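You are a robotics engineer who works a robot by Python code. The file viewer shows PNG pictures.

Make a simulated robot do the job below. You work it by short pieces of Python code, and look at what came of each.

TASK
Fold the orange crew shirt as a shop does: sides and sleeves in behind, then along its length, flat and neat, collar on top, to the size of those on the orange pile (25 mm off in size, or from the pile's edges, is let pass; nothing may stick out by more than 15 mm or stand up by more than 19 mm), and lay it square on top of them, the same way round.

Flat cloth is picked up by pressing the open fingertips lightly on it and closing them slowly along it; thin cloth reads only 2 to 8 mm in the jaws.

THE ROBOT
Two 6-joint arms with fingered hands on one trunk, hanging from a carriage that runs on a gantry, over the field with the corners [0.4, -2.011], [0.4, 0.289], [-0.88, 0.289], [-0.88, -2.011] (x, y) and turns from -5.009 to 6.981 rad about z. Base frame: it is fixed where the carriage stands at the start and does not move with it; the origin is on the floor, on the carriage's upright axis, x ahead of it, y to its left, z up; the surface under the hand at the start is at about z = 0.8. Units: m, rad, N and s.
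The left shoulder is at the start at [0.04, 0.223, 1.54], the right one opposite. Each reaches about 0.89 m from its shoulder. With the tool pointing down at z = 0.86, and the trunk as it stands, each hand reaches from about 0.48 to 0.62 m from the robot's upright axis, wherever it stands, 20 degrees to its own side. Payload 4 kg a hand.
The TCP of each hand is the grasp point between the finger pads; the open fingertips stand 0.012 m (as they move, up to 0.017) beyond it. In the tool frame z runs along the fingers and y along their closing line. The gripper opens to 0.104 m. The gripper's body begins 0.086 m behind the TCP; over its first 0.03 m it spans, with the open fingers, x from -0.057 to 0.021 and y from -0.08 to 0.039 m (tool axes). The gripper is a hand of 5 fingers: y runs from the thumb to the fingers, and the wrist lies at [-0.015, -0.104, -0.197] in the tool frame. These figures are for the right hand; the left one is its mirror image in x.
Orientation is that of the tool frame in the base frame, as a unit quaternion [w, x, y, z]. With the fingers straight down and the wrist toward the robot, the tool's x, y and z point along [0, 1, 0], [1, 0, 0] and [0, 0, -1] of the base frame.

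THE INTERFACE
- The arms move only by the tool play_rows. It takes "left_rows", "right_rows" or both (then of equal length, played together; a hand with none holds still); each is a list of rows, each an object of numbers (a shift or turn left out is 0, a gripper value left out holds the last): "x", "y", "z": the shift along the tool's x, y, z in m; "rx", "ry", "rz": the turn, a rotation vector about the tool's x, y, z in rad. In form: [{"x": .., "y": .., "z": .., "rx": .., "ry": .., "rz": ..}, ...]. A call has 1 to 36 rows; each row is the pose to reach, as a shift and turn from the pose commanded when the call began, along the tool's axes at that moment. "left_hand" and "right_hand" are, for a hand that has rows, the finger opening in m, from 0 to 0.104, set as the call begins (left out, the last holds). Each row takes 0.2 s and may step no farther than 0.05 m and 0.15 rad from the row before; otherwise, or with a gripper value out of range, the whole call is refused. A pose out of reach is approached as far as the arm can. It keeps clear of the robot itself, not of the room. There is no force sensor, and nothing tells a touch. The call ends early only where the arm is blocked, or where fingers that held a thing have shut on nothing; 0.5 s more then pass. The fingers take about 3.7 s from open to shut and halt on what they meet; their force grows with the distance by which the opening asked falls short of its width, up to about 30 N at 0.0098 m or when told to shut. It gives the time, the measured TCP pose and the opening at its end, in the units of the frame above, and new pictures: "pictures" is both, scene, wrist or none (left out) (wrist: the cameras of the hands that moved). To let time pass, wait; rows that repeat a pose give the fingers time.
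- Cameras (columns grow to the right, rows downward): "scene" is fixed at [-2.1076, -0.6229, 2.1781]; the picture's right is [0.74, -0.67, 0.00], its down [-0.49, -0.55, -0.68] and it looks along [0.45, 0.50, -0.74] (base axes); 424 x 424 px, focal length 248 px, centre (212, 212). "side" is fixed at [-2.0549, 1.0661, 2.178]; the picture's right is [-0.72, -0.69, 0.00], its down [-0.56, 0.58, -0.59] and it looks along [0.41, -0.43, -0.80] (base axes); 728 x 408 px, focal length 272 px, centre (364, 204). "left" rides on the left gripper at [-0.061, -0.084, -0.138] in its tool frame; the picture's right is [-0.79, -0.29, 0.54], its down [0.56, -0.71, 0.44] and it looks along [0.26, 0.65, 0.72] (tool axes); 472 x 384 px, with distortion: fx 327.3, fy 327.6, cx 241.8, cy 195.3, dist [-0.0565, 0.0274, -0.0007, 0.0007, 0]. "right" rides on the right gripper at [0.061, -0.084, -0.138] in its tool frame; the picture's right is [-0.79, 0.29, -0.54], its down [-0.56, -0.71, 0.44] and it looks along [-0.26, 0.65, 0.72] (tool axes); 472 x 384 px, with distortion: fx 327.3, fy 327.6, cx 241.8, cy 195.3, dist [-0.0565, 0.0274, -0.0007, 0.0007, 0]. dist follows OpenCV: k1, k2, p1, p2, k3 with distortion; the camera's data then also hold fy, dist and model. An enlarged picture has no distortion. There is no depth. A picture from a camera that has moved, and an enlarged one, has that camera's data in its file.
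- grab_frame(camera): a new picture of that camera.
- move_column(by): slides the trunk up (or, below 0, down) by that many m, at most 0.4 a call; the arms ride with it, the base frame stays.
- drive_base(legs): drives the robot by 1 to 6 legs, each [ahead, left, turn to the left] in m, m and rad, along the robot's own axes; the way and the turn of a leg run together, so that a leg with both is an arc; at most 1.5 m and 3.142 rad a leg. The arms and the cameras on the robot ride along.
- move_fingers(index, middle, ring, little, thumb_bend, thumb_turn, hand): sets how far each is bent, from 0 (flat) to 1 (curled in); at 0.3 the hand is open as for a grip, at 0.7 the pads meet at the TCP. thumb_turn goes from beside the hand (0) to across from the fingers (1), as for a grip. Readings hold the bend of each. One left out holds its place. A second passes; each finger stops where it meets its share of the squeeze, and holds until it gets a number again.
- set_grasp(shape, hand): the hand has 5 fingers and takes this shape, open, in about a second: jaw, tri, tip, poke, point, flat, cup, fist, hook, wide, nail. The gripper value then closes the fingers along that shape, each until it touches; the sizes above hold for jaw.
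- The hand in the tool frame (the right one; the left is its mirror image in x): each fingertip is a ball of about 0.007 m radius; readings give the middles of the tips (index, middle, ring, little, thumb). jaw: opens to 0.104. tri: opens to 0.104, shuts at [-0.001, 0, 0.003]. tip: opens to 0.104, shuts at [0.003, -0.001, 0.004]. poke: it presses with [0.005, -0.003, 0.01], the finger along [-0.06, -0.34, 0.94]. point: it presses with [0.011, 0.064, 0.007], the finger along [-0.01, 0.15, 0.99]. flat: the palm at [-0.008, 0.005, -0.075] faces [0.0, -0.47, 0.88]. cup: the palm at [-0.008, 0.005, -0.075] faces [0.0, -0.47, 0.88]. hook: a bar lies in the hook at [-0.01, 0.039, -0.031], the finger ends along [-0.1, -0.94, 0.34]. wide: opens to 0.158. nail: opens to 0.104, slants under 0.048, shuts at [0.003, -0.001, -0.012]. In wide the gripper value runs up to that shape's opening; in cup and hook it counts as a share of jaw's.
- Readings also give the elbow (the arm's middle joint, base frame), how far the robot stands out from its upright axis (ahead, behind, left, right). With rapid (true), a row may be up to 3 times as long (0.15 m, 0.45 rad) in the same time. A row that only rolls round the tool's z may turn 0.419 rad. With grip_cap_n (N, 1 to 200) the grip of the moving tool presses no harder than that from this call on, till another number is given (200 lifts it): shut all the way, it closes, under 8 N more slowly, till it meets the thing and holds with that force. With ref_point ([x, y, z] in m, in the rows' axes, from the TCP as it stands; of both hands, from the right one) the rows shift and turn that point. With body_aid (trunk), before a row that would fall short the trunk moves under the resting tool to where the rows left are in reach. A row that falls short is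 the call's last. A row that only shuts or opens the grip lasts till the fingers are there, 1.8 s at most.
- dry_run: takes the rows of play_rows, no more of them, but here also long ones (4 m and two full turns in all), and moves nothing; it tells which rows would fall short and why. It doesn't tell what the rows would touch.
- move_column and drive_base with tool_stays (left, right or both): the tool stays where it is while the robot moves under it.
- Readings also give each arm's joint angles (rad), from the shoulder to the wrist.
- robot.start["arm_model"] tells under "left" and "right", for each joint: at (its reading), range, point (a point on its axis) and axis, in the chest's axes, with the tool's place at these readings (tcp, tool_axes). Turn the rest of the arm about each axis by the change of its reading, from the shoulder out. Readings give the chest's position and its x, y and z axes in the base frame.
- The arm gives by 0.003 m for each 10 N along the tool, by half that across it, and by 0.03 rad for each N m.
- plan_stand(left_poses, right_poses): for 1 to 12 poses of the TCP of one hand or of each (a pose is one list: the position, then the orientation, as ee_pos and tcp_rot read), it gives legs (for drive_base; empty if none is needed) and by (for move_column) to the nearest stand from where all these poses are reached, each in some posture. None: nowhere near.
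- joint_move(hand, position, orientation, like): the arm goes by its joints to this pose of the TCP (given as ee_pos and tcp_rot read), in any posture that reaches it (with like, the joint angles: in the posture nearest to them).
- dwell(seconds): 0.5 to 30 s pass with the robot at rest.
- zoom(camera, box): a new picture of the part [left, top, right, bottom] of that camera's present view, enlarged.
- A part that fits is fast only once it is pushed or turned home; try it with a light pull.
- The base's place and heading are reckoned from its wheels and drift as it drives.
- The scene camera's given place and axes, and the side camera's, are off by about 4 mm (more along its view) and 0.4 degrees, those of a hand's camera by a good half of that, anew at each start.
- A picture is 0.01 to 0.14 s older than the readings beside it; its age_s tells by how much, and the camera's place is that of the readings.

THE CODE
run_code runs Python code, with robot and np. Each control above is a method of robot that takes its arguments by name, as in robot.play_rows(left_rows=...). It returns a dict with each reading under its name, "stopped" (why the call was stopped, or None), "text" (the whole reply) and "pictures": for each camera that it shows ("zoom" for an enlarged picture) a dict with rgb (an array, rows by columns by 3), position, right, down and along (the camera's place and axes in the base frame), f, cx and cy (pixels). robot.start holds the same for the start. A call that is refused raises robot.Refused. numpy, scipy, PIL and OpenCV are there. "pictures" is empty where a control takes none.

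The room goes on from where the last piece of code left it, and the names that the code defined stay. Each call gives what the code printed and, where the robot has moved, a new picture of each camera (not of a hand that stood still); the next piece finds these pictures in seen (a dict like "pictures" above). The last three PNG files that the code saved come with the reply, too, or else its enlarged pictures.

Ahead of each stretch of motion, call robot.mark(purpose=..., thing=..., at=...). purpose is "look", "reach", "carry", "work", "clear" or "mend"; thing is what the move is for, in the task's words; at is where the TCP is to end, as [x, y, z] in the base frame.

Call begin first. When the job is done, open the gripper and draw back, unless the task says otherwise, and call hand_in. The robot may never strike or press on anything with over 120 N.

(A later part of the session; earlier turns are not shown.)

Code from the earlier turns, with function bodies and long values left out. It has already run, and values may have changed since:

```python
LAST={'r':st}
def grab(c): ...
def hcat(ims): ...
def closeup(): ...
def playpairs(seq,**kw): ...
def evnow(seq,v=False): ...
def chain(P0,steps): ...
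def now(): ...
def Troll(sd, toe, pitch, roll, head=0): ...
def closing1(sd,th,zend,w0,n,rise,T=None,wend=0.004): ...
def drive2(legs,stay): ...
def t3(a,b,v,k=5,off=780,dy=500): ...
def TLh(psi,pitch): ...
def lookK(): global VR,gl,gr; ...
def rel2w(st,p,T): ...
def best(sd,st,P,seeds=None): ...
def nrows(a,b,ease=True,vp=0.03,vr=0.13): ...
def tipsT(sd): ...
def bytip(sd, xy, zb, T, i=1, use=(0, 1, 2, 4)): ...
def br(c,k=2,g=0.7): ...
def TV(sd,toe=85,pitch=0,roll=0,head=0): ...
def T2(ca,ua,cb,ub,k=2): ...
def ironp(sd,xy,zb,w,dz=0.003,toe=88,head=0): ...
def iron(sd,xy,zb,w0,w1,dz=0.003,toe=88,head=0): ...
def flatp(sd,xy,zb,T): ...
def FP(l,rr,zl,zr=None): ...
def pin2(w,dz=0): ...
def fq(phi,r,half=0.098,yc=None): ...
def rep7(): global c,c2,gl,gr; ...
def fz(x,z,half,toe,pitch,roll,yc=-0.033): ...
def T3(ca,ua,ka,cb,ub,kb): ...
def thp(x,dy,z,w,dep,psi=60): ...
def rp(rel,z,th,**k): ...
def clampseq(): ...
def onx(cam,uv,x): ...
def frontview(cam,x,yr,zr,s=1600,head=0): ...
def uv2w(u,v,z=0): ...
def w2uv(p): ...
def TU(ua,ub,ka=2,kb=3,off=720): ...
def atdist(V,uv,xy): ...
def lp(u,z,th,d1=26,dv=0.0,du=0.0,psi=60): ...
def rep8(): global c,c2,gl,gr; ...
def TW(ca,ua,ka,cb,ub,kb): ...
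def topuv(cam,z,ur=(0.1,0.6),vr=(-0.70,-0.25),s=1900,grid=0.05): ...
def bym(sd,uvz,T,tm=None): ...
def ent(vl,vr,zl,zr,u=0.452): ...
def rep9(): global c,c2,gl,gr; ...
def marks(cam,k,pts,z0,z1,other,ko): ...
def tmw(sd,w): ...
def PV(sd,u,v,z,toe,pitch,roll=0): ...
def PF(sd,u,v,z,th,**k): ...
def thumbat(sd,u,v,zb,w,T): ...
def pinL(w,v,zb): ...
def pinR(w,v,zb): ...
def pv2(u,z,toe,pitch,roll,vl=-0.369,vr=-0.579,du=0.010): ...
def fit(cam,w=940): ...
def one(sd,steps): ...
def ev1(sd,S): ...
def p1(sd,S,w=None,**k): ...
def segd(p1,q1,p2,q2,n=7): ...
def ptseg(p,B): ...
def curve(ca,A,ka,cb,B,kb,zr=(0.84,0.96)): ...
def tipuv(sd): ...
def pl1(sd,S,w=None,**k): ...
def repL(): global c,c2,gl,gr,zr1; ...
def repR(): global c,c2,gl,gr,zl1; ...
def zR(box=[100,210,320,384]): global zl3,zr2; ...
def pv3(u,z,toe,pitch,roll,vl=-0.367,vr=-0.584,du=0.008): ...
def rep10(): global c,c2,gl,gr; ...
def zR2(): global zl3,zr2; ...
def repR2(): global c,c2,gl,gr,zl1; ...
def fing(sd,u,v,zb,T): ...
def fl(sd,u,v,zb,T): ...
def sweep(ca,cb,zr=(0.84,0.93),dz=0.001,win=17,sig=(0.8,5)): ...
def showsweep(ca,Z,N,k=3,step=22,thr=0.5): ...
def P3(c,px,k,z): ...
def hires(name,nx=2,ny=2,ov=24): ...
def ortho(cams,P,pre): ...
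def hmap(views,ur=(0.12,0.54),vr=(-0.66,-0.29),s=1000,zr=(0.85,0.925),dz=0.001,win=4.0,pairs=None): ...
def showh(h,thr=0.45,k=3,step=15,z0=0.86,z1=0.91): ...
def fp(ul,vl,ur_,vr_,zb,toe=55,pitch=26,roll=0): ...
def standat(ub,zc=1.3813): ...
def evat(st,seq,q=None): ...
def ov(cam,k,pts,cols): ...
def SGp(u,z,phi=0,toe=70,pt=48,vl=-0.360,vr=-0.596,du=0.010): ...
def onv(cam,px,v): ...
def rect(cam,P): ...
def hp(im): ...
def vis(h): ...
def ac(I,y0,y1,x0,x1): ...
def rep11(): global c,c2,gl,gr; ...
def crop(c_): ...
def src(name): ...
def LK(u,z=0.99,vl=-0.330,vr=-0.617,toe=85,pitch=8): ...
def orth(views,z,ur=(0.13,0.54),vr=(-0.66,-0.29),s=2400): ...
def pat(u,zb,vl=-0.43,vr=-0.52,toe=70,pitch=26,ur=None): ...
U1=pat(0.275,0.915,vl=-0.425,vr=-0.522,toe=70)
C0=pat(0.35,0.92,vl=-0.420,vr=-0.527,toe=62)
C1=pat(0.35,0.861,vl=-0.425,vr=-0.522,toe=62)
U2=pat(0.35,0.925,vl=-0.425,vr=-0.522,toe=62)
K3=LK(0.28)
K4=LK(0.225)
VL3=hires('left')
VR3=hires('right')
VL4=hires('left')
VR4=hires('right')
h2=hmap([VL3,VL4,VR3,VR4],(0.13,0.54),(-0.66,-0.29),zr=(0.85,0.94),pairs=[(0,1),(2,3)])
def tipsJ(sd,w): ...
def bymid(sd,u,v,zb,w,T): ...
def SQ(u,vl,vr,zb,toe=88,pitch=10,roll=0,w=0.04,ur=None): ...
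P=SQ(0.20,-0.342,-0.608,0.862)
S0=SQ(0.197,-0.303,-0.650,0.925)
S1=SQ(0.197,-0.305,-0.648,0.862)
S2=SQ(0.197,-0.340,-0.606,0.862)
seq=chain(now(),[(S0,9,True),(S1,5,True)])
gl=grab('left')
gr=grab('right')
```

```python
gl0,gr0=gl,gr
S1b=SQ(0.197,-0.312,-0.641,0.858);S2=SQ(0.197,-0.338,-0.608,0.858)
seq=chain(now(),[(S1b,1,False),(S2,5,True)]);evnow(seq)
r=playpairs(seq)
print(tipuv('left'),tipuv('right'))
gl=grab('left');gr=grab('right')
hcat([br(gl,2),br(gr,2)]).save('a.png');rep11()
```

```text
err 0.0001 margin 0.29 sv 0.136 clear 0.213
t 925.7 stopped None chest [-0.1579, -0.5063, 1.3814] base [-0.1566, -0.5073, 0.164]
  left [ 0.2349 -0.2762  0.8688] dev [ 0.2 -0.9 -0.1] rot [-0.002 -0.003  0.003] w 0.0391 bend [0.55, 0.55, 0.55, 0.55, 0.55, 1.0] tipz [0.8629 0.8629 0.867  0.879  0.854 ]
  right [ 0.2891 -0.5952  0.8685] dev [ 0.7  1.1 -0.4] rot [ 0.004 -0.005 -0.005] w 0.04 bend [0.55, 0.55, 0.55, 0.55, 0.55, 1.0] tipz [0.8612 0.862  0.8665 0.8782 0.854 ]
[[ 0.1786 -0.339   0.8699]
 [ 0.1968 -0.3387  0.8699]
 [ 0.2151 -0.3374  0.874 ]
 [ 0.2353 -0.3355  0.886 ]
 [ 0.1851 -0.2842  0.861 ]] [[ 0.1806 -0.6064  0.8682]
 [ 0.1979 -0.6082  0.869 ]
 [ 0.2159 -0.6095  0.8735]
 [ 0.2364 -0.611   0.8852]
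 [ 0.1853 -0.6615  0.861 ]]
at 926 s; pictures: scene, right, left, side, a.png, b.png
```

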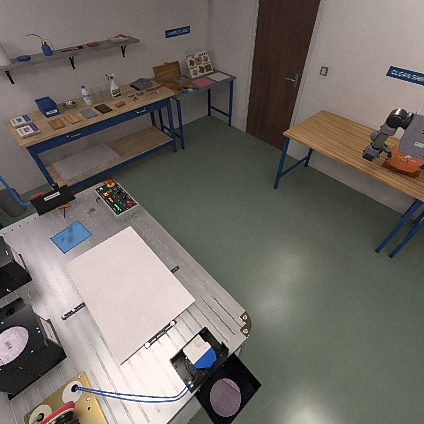

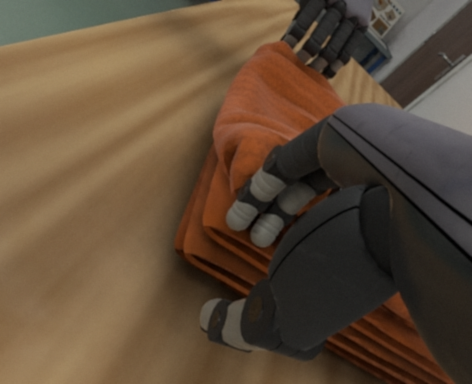

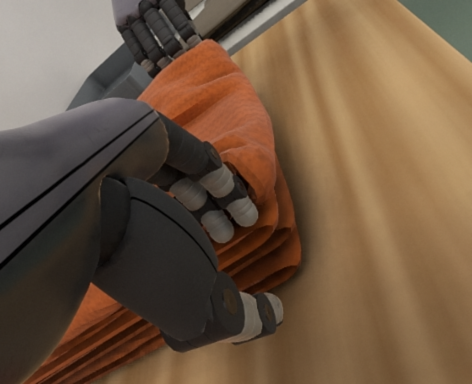

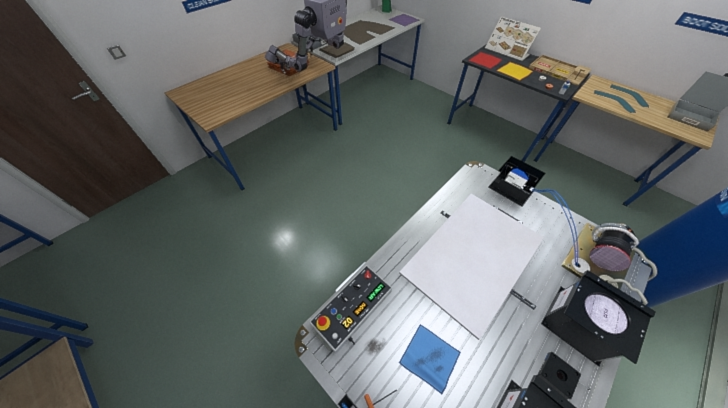

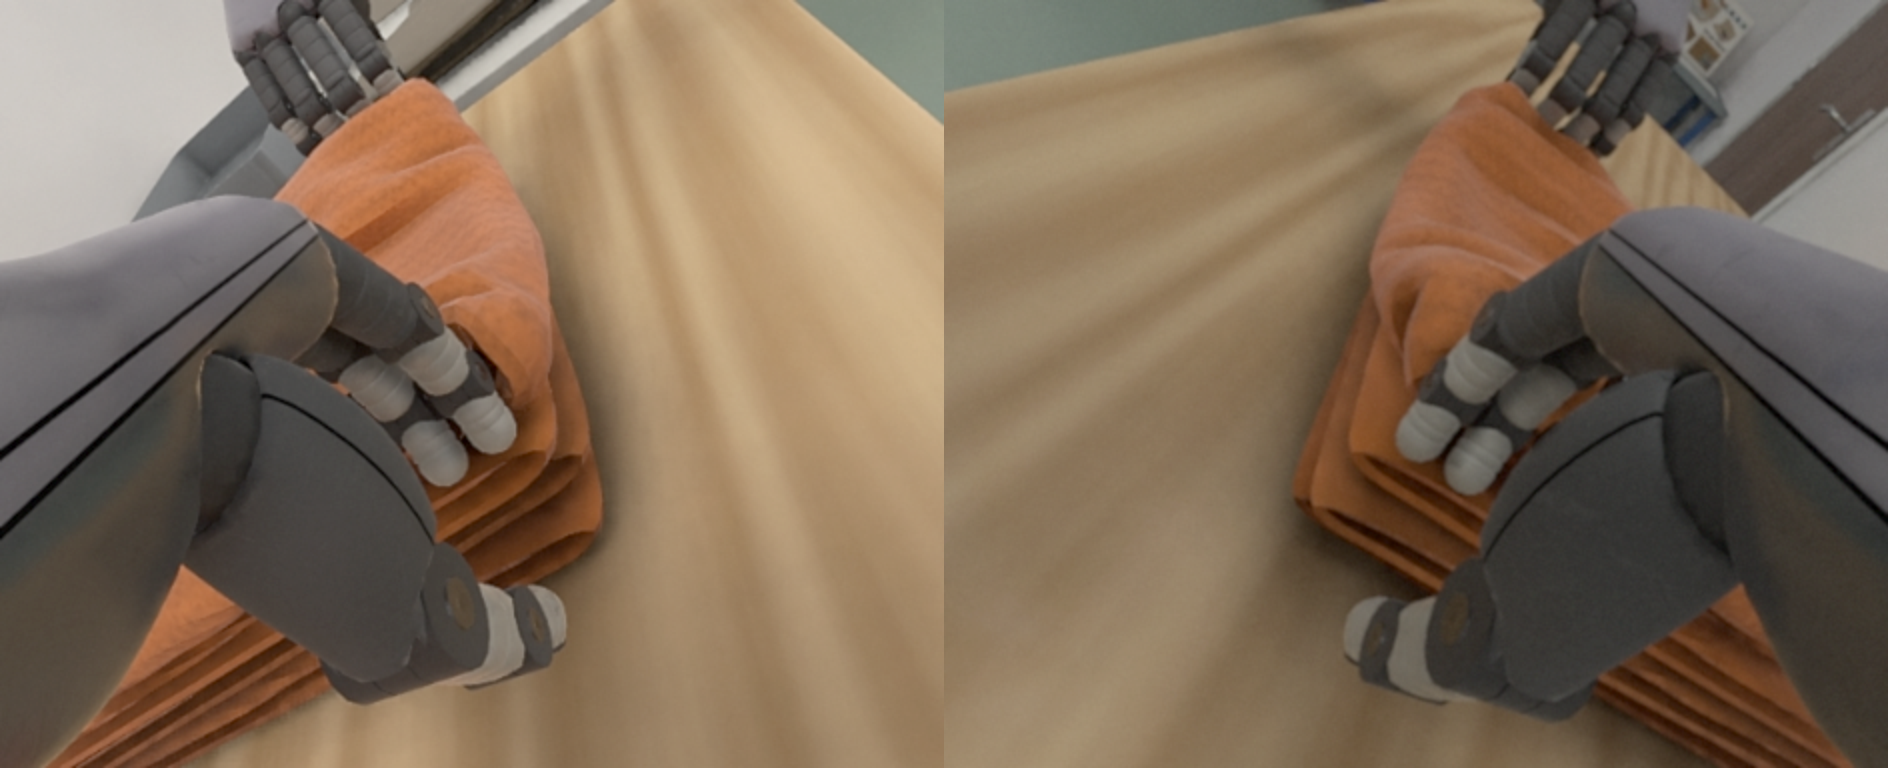

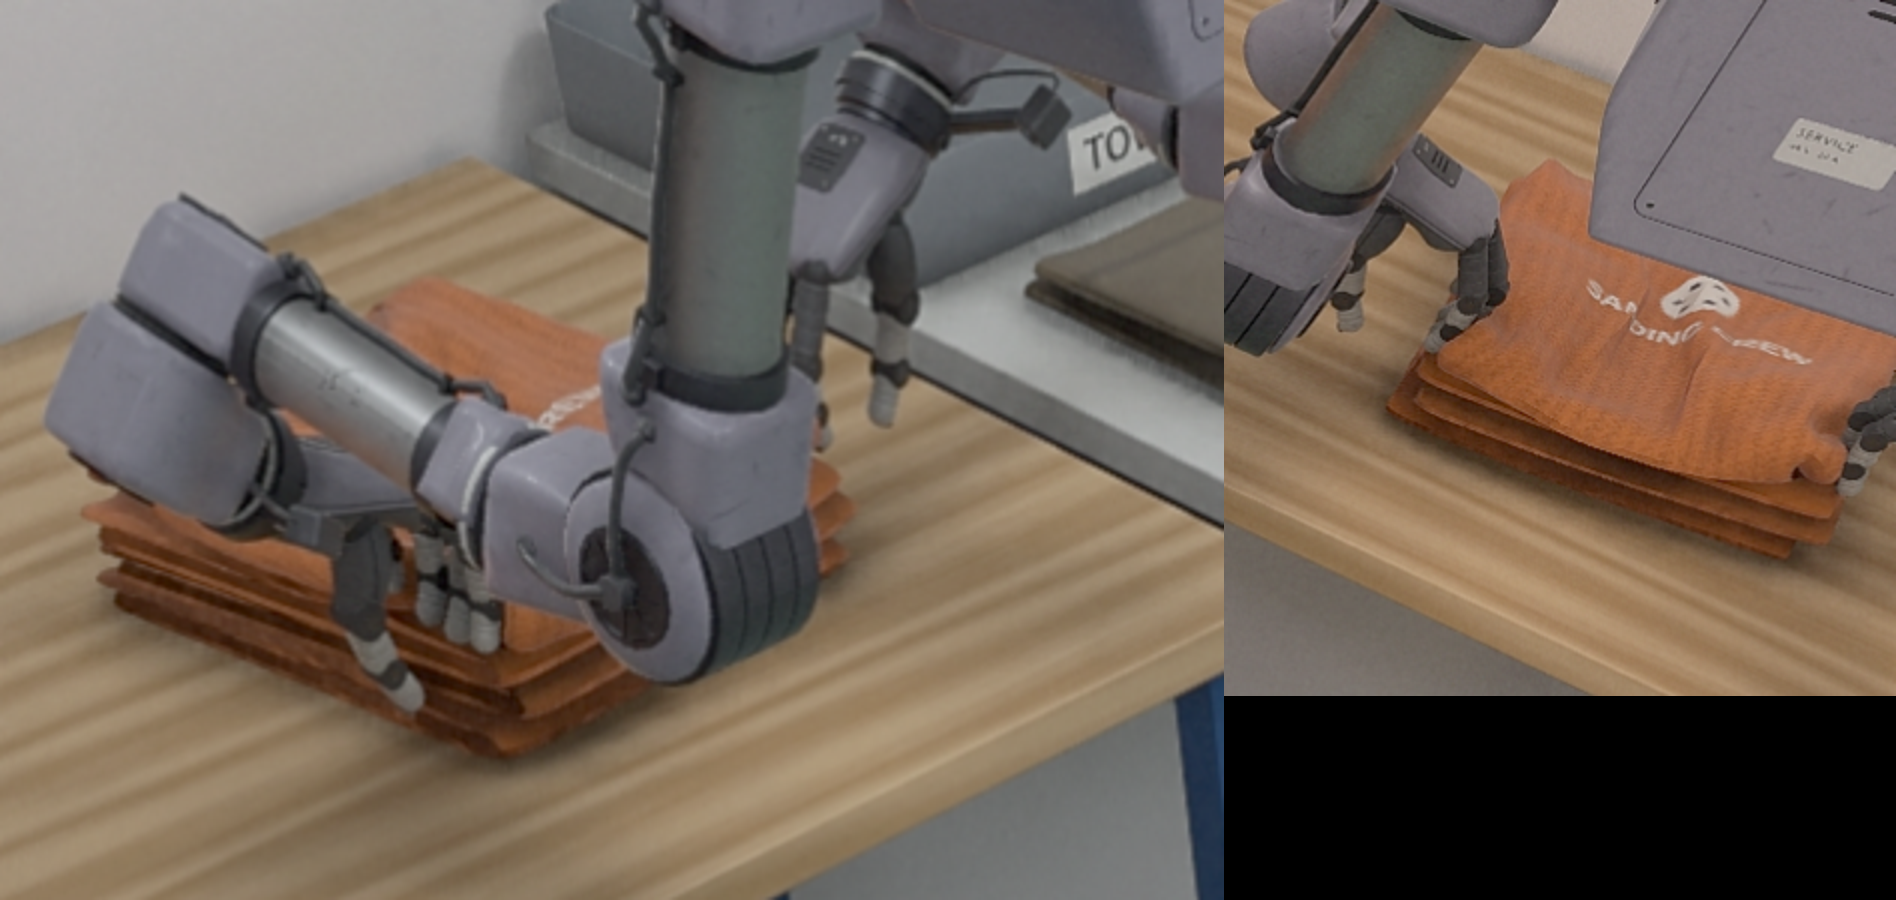

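```python
S3=SQ(0.21,-0.306,-0.646,0.860);S4=SQ(0.262,-0.303,-0.648,0.859)
seq=chain(now(),[(S3,3,False),(S4,3,True)]);evnow(seq)
r=playpairs(seq)
gl=grab('left');gr=grab('right')
hcat([br(gl,2),br(gr,2)]).save('a.png');rep11()
```

```text
err 0.0000 margin 0.31 sv 0.110 clear 0.237
t 927.5 stopped None chest [-0.158, -0.5063, 1.3814] base [-0.1566, -0.5072, 0.164]
  left [ 0.293  -0.2304  0.87  ] dev [-0.  -0.3  0.1] rot [-0.003 -0.001  0.002] w 0.0391 bend [0.55, 0.55, 0.55, 0.55, 0.55, 1.0] tipz [0.8641 0.864  0.8681 0.8801 0.8552]
  right [ 0.3598 -0.6235  0.8698] dev [ 0.7  1.5 -0.1] rot [ 0.006 -0.003 -0.005] w 0.04 bend [0.55, 0.55, 0.55, 0.55, 0.55, 1.0] tipz [0.8626 0.8634 0.8678 0.8794 0.8553]
at 927 s; pictures: scene, right, left, side, a.png, b.png
```

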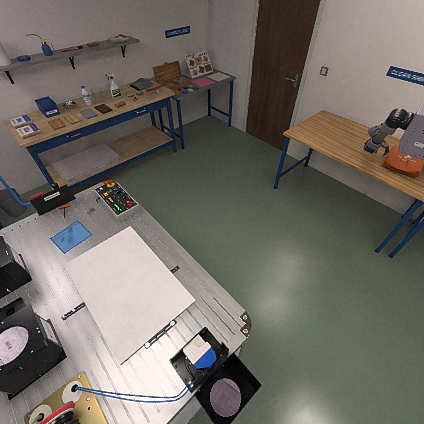

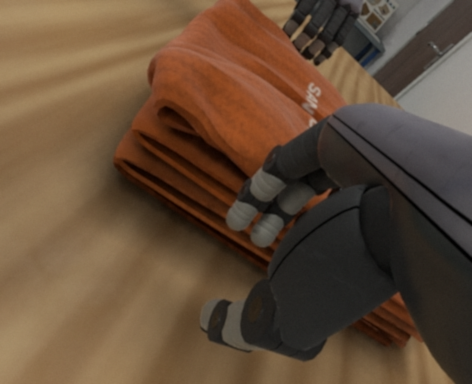

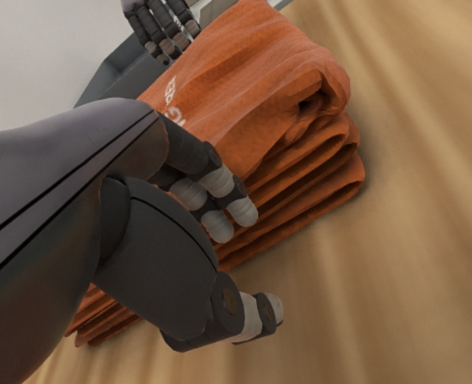

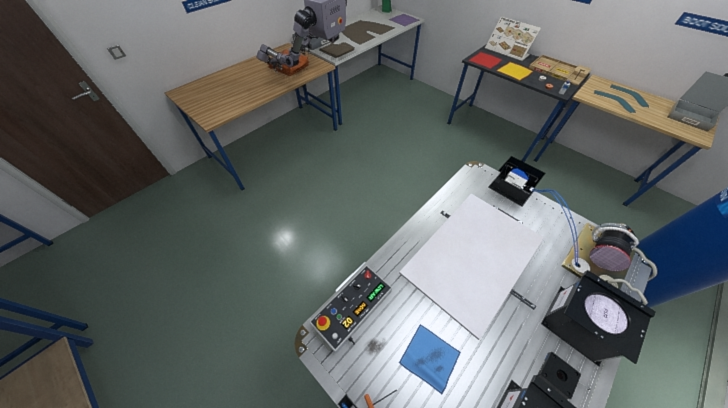

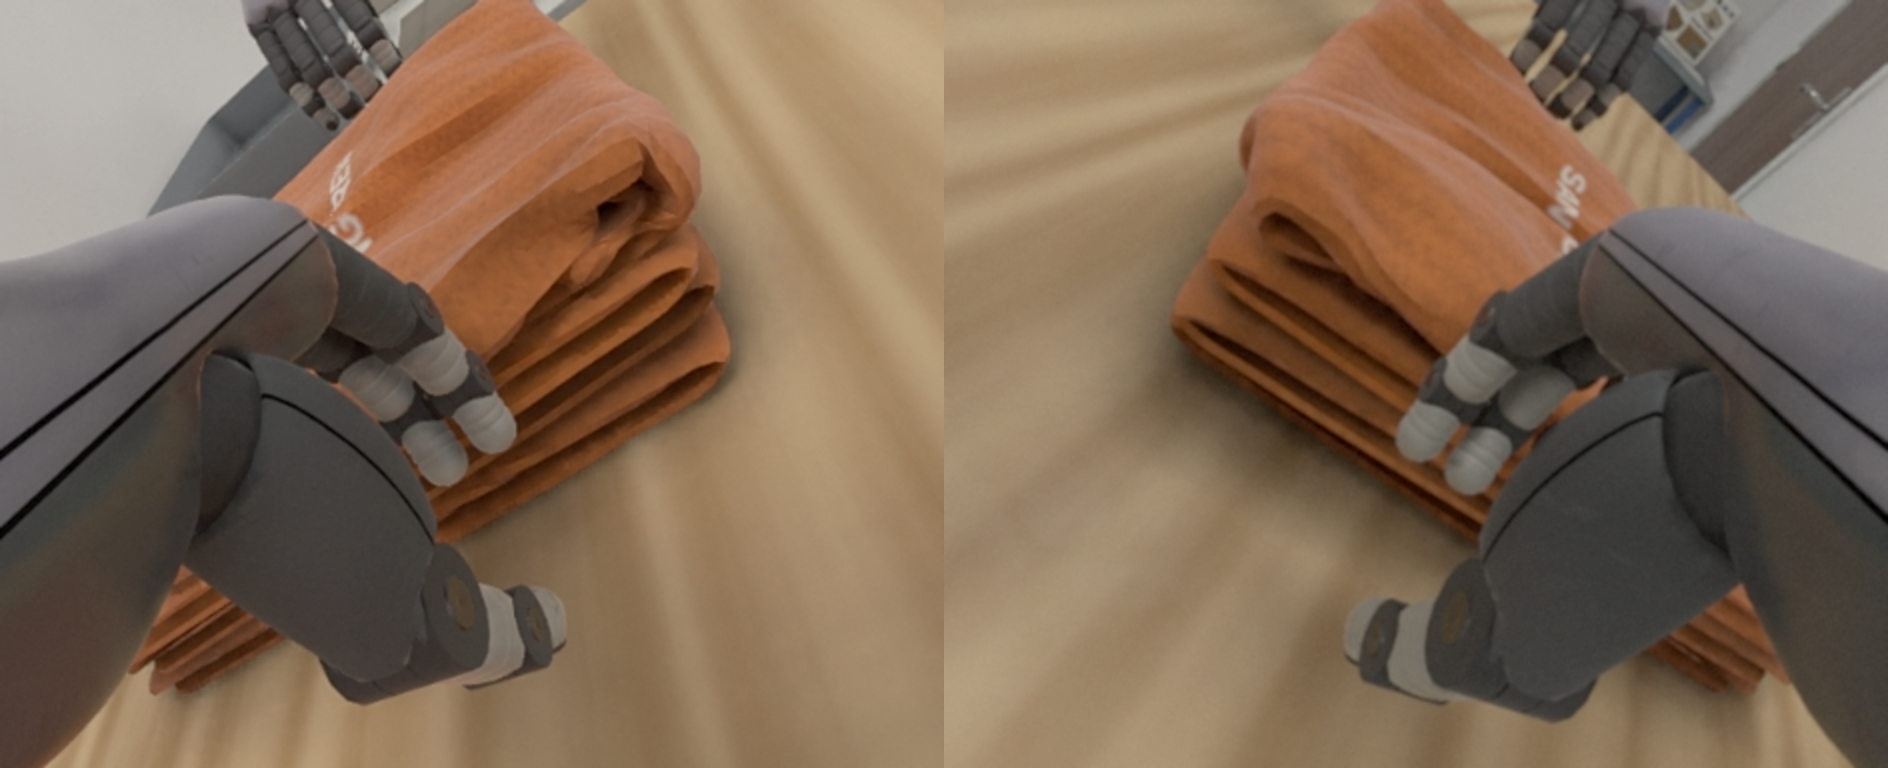

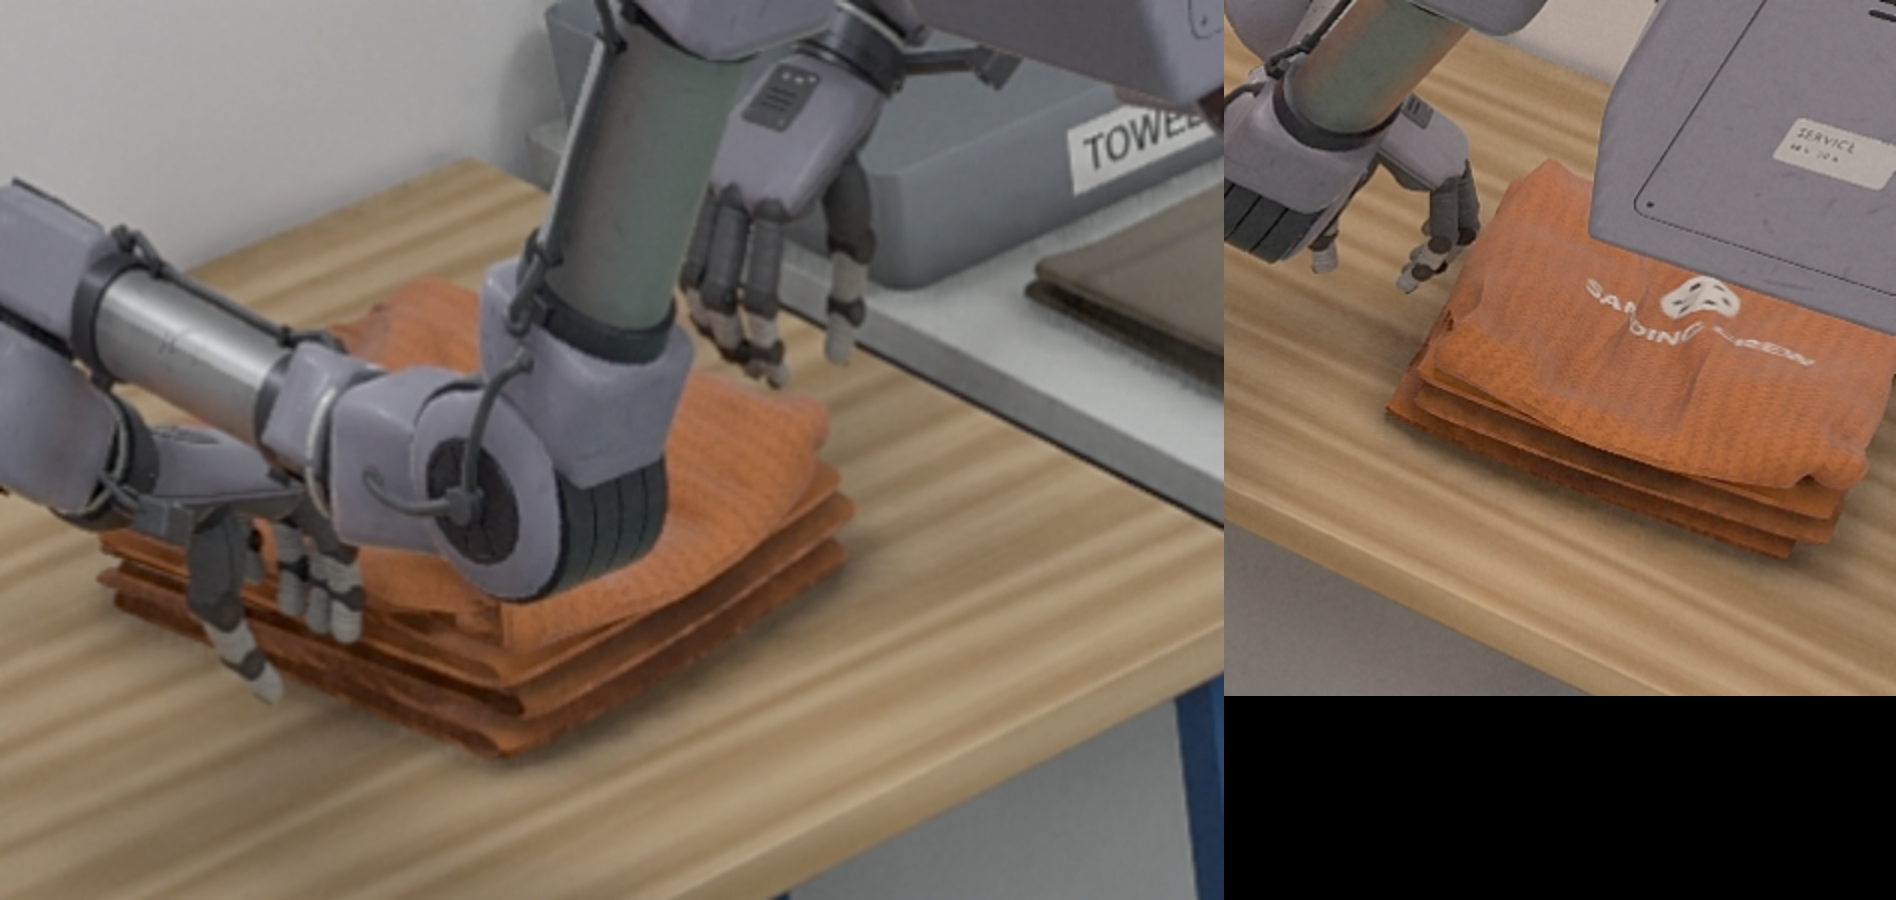

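```python
S5=SQ(0.262,-0.331,-0.615,0.859);S6=SQ(0.275,-0.306,-0.644,0.860);S7=SQ(0.322,-0.305,-0.644,0.859);S8=SQ(0.322,-0.330,-0.617,0.859);S9=SQ(0.318,-0.308,-0.640,0.872)
K3=LK(0.28)
S10=SQ(0.31,-0.305,-0.643,0.915)
seq=chain(now(),[(S5,4,True),(S5,1,False),(S6,2,False),(S7,2,False),(S8,4,True),(S8,1,False),(S9,2,False),(S10,2,False),(K3,4,True)]);evnow(seq)
r=playpairs(seq)
VL3=hires('left');VR3=hires('right')
robot.mark(purpose='look',thing='orange crew shirt',at=[float(x) for x in K4[1][0]])
r=playpairs(chain(now(),[(K4,3,True)]))
VL4=hires('left');VR4=hires('right')
h3=hmap([VL3,VL4,VR3,VR4],(0.13,0.54),(-0.66,-0.29),zr=(0.85,0.94),pairs=[(0,1),(2,3)])
showh(h3,z0=0.86,z1=0.93).save('b.png')
hcat([orth(VL4,0.88),orth(VR4,0.88)]).save('a.png')
```

```text
err 0.0001 margin 0.14 sv 0.073 clear 0.175
t 932.4 stopped None chest [-0.158, -0.5063, 1.3813] base [-0.1565, -0.5072, 0.164]
  left [ 0.3303 -0.2799  0.9902] dev [-0.3 -0.6  0.2] rot [-0.003 -0.001 -0.002] w 0.0391 bend [0.55, 0.55, 0.55, 0.55, 0.55, 1.0] tipz [0.9833 0.9833 0.9874 0.9994 0.9763]
  right [ 0.3786 -0.5619  0.9901] dev [0.6 0.4 0.1] rot [ 0.001 -0.003 -0.003] w 0.04 bend [0.55, 0.55, 0.55, 0.55, 0.55, 1.0] tipz [0.9818 0.9826 0.987  0.9987 0.9767]
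t 933.4 stopped None chest [-0.1578, -0.5062, 1.3814] base [-0.1566, -0.5073, 0.164]
  left [ 0.2762 -0.2892  0.9904] dev [-0.2 -0.9  0.4] rot [-0.005 -0.001 -0.002] w 0.0391 bend [0.55, 0.55, 0.55, 0.55, 0.55, 1.0] tipz [0.9836 0.9835 0.9876 0.9996 0.9765]
  right [ 0.3248 -0.5703  0.9901] dev [1.1 1.1 0.1] rot [ 0.001 -0.005 -0.003] w 0.04 bend [0.55, 0.55, 0.55, 0.55, 0.55, 1.0] tipz [0.9818 0.9826 0.9871 0.9988 0.9767]
at 933 s; pictures: scene, right, left, side, b.png, a.png
```

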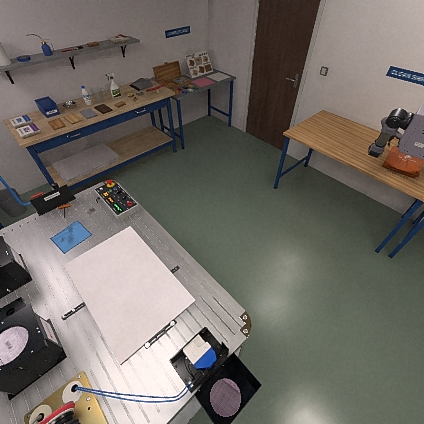

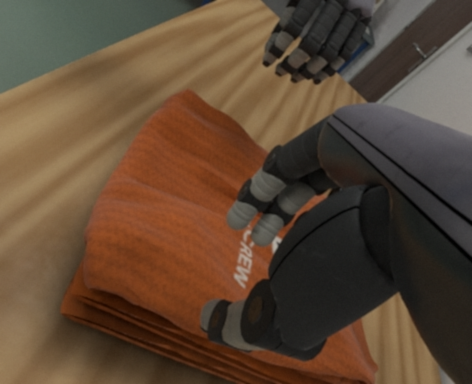

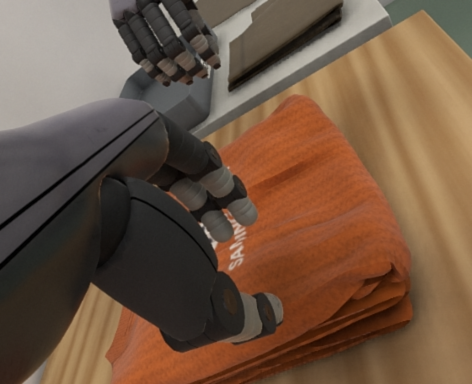

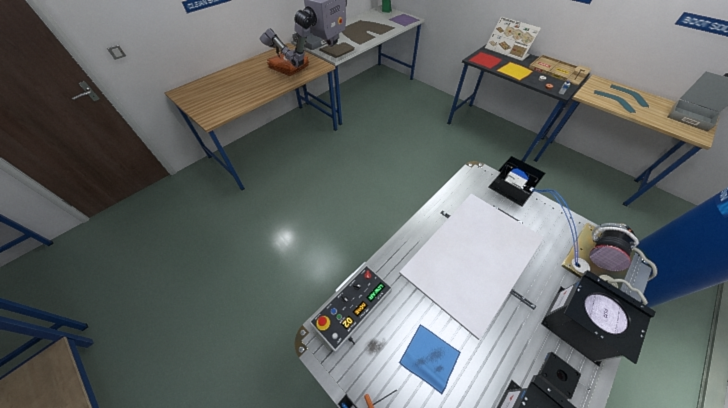

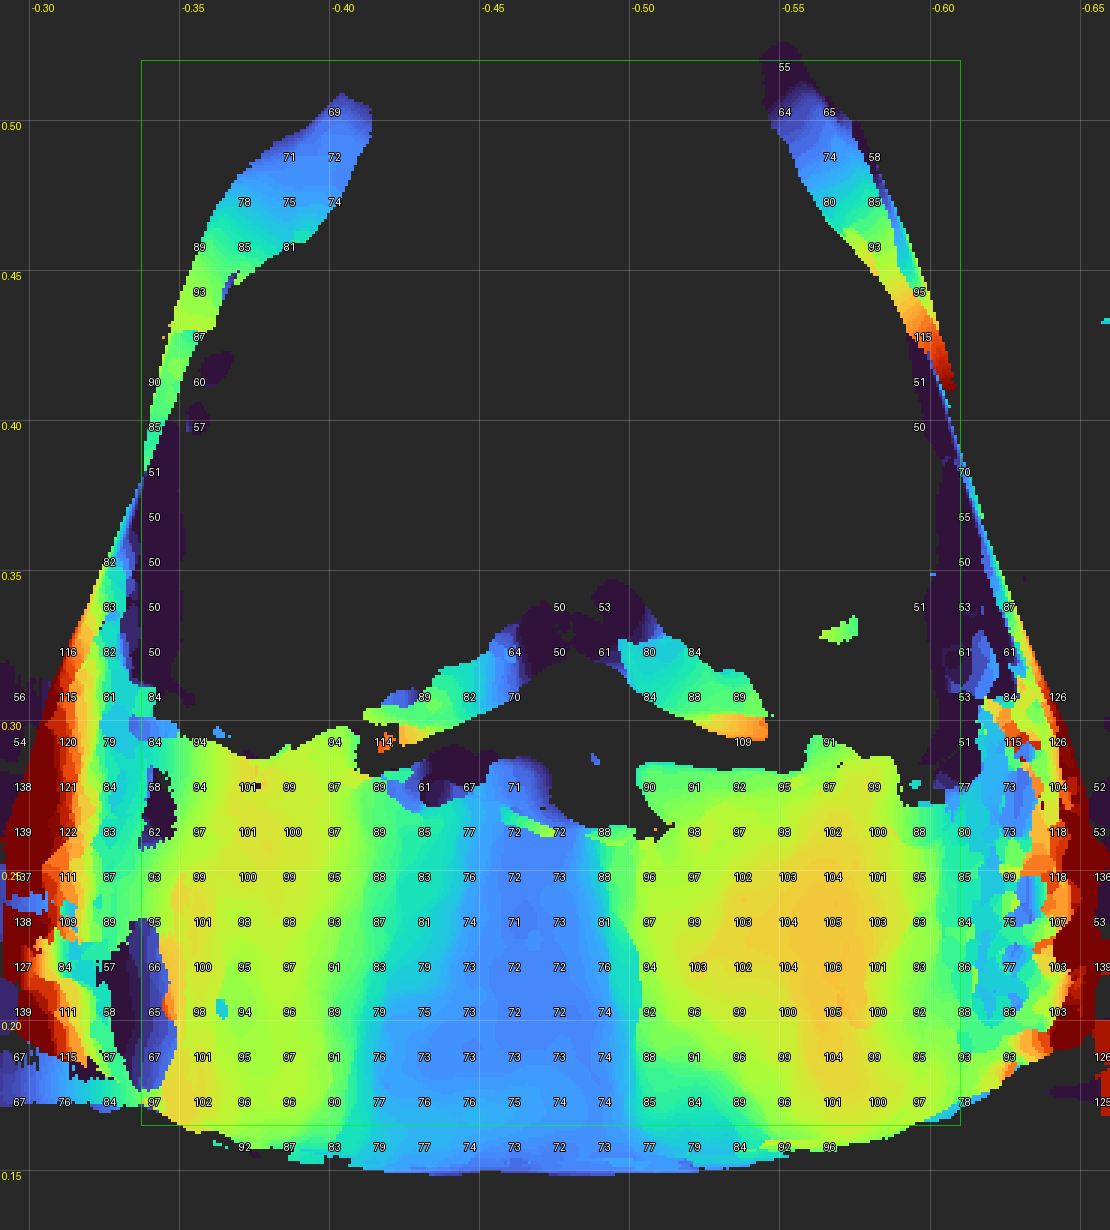

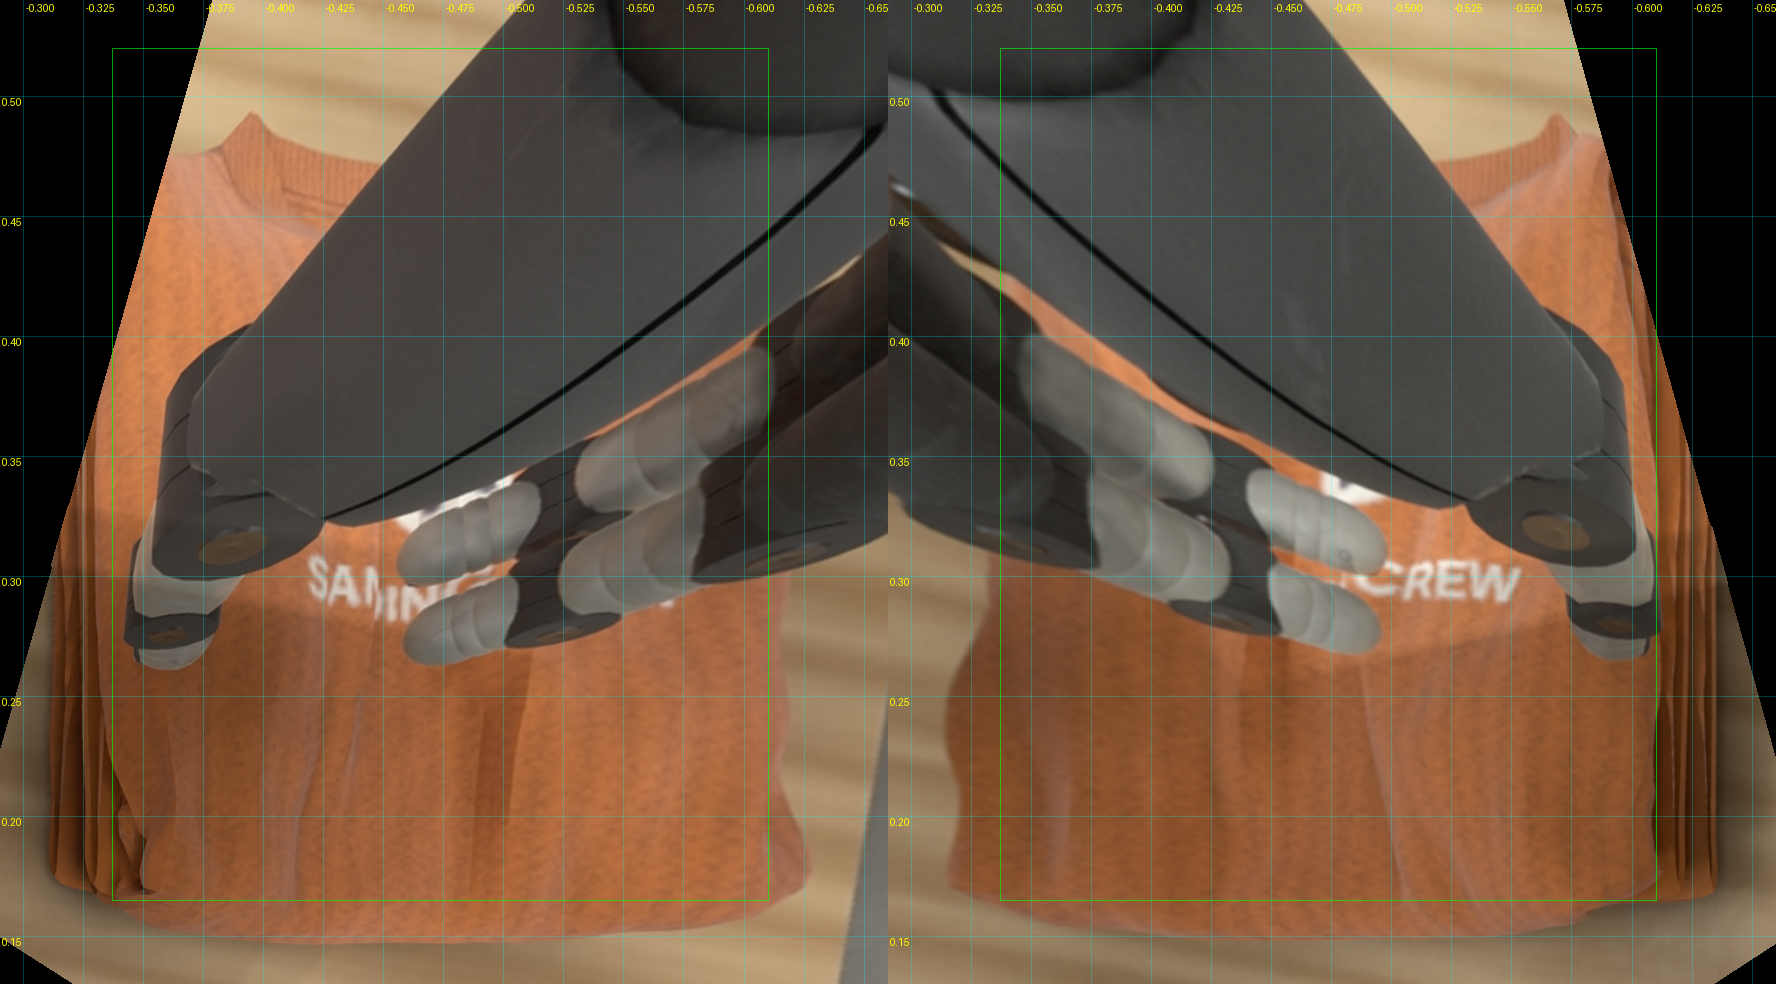

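```python
robot.mark(purpose='work',thing='orange crew shirt',at=[float(x) for x in pat(0.25,0.858)[1][0]])
for sd in('left','right'):
    r=robot.set_grasp(shape='flat',hand=sd);LAST['r']=r
def P2(u,zb,dv=0,toe=62,pitch=27.5,vl=-0.415,vr=-0.53):return pat(u,zb,vl=vl+dv,vr=vr-dv,toe=toe,pitch=pitch)
a0=P2(0.255,0.92,0.002);a1=P2(0.255,0.857)
seq=chain(now(),[(a0,7,True),(a1,5,True),(a1,14,False)]);evnow(seq)
r=playpairs(seq)
print(tipuv('left'),tipuv('right'))
gl=grab('left');gr=grab('right')
hcat([br(gl,2),br(gr,2)]).save('a.png')
```

```text
err 0.0000 margin 0.16 sv 0.100 clear 0.168
t 940.9 stopped None chest [-0.1571, -0.5061, 1.3814] base [-0.1565, -0.5073, 0.164]
  left [ 0.2629 -0.3065  0.8078] dev [ 3.  -1.3  6.3] rot [-0.019 -0.013 -0.003] w 0.0959 bend [0.0, 0.0, 0.0, 0.0, 0.71, 0.0] tipz [0.8685 0.8684 0.8692 0.8686 0.8704]
  right [ 0.3064 -0.5554  0.8086] dev [4.  3.4 7.1] rot [ 0.028 -0.013  0.002] w 0.0 bend [0.0, 0.0, 0.0, 0.0, 0.33, 0.01] tipz [0.8694 0.8695 0.8709 0.8688 0.8706]
[[ 0.2293 -0.4169  0.8755]
 [ 0.2569 -0.4147  0.8754]
 [ 0.2747 -0.3953  0.8762]
 [ 0.2832 -0.3605  0.8756]
 [ 0.1871 -0.3879  0.8774]] [[ 0.2313 -0.5283  0.8764]
 [ 0.2586 -0.5281  0.8765]
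 [ 0.2752 -0.55    0.8779]
 [ 0.2852 -0.5838  0.8758]
 [ 0.1875 -0.5554  0.8776]]
at 941 s; pictures: scene, right, left, side, a.png
```

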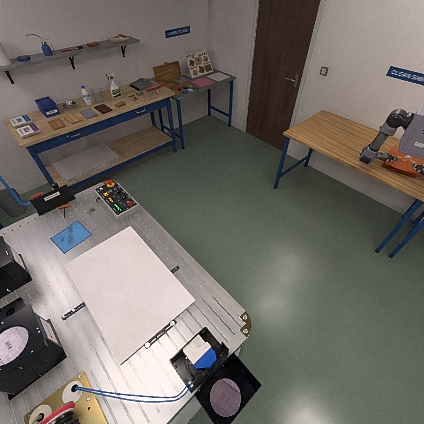

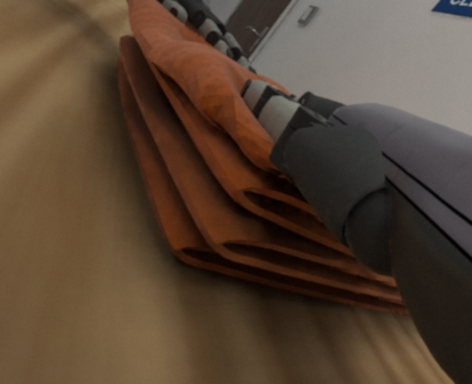

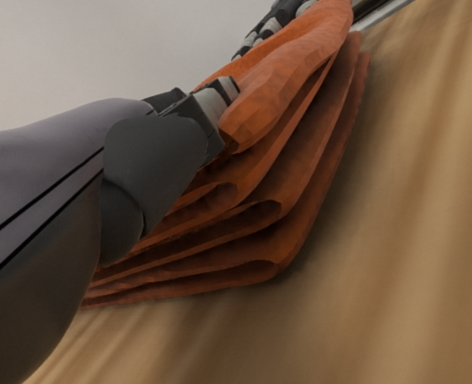

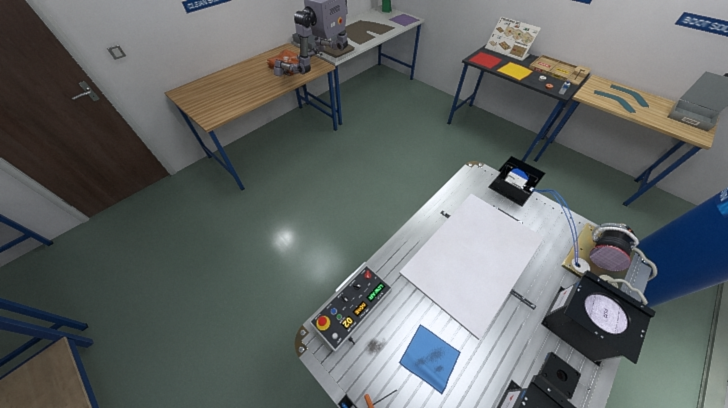

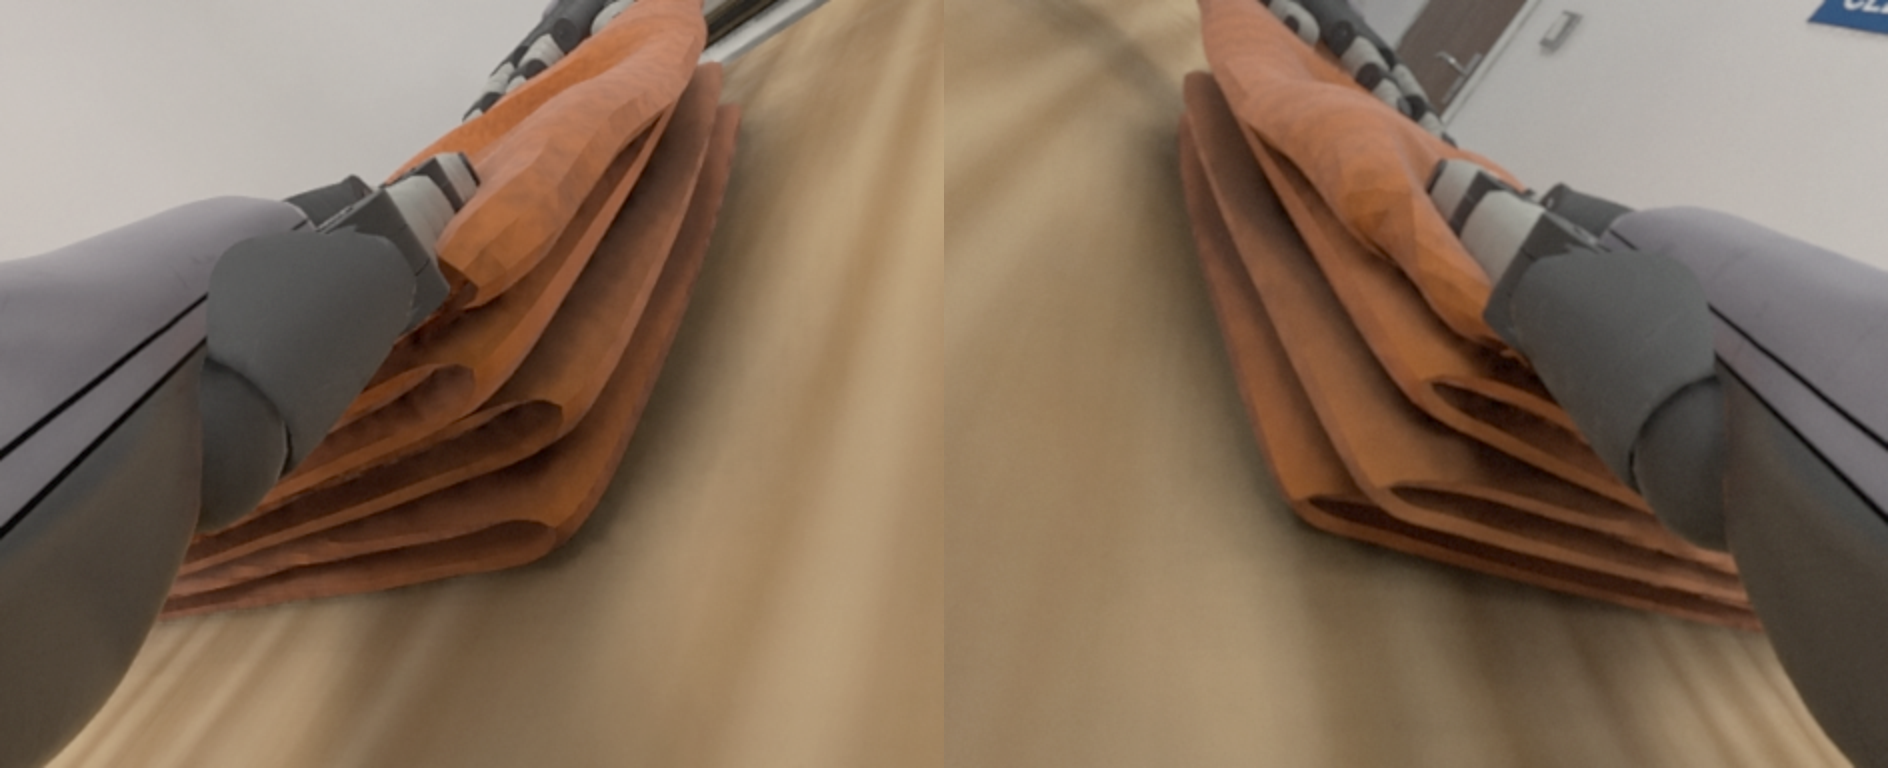

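```python
a2=P2(0.255,0.912)
b0=P2(0.180,0.918,toe=84,vl=-0.428,vr=-0.518,pitch=27);b1=P2(0.178,0.858,toe=84,vl=-0.428,vr=-0.518,pitch=27);b2=P2(0.178,0.92,toe=84,vl=-0.428,vr=-0.518,pitch=27)
seq=chain(now(),[(a2,4,True),(b0,4,True),(b1,5,True),(b1,10,False),(b2,4,True),(K4,5,True)]);evnow(seq)
r=playpairs(seq)
VL4=hires('left');VR4=hires('right')
robot.mark(purpose='look',thing='orange crew shirt',at=[float(x) for x in K3[1][0]])
r=playpairs(chain(now(),[(K3,3,True)]))
VL3=hires('left');VR3=hires('right')
h4=hmap([VL3,VL4,VR3,VR4],(0.13,0.54),(-0.66,-0.29),zr=(0.85,0.94),pairs=[(0,1),(2,3)])
showh(h4,z0=0.86,z1=0.93).save('b.png')
hcat([orth(VL4,0.88),orth(VR4,0.88)]).save('a.png')
```

```text
err 0.0000 margin 0.09 sv 0.103 clear 0.161
t 947.9 stopped None chest [-0.158, -0.5065, 1.3813] base [-0.1565, -0.5073, 0.164]
  left [ 0.2764 -0.2889  0.9903] dev [ 0.  -0.6  0.3] rot [ 0.002 -0.    -0.002] w 0.0959 bend [0.0, 0.0, 0.0, 0.0, 0.7, 0.02] tipz [1.0205 1.0175 1.0207 1.0296 1.0361]
  right [ 0.3244 -0.5713  0.9905] dev [0.7 0.1 0.5] rot [ 0.005 -0.003 -0.007] w 0.0959 bend [0.0, 0.0, 0.0, 0.0, 0.32, 0.0] tipz [1.0211 1.0166 1.0221 1.0301 1.0385]
t 949.5 stopped None chest [-0.1579, -0.5062, 1.3814] base [-0.1566, -0.5073, 0.164]
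  left [ 0.3314 -0.2785  0.9902] dev [0.8 0.8 0.2] rot [ 0.001 -0.    -0.002] w 0.0959 bend [0.0, 0.0, 0.0, 0.0, 0.7, 0.02] tipz [1.0206 1.0176 1.0208 1.0296 1.0362]
  right [ 0.3785 -0.5617  0.9899] dev [ 0.5  0.6 -0.1] rot [ 0.005 -0.003 -0.007] w 0.0959 bend [0.0, 0.0, 0.0, 0.0, 0.32, 0.0] tipz [1.0205 1.016  1.0215 1.0295 1.0379]
at 950 s; pictures: scene, right, left, side, b.png, a.png
```

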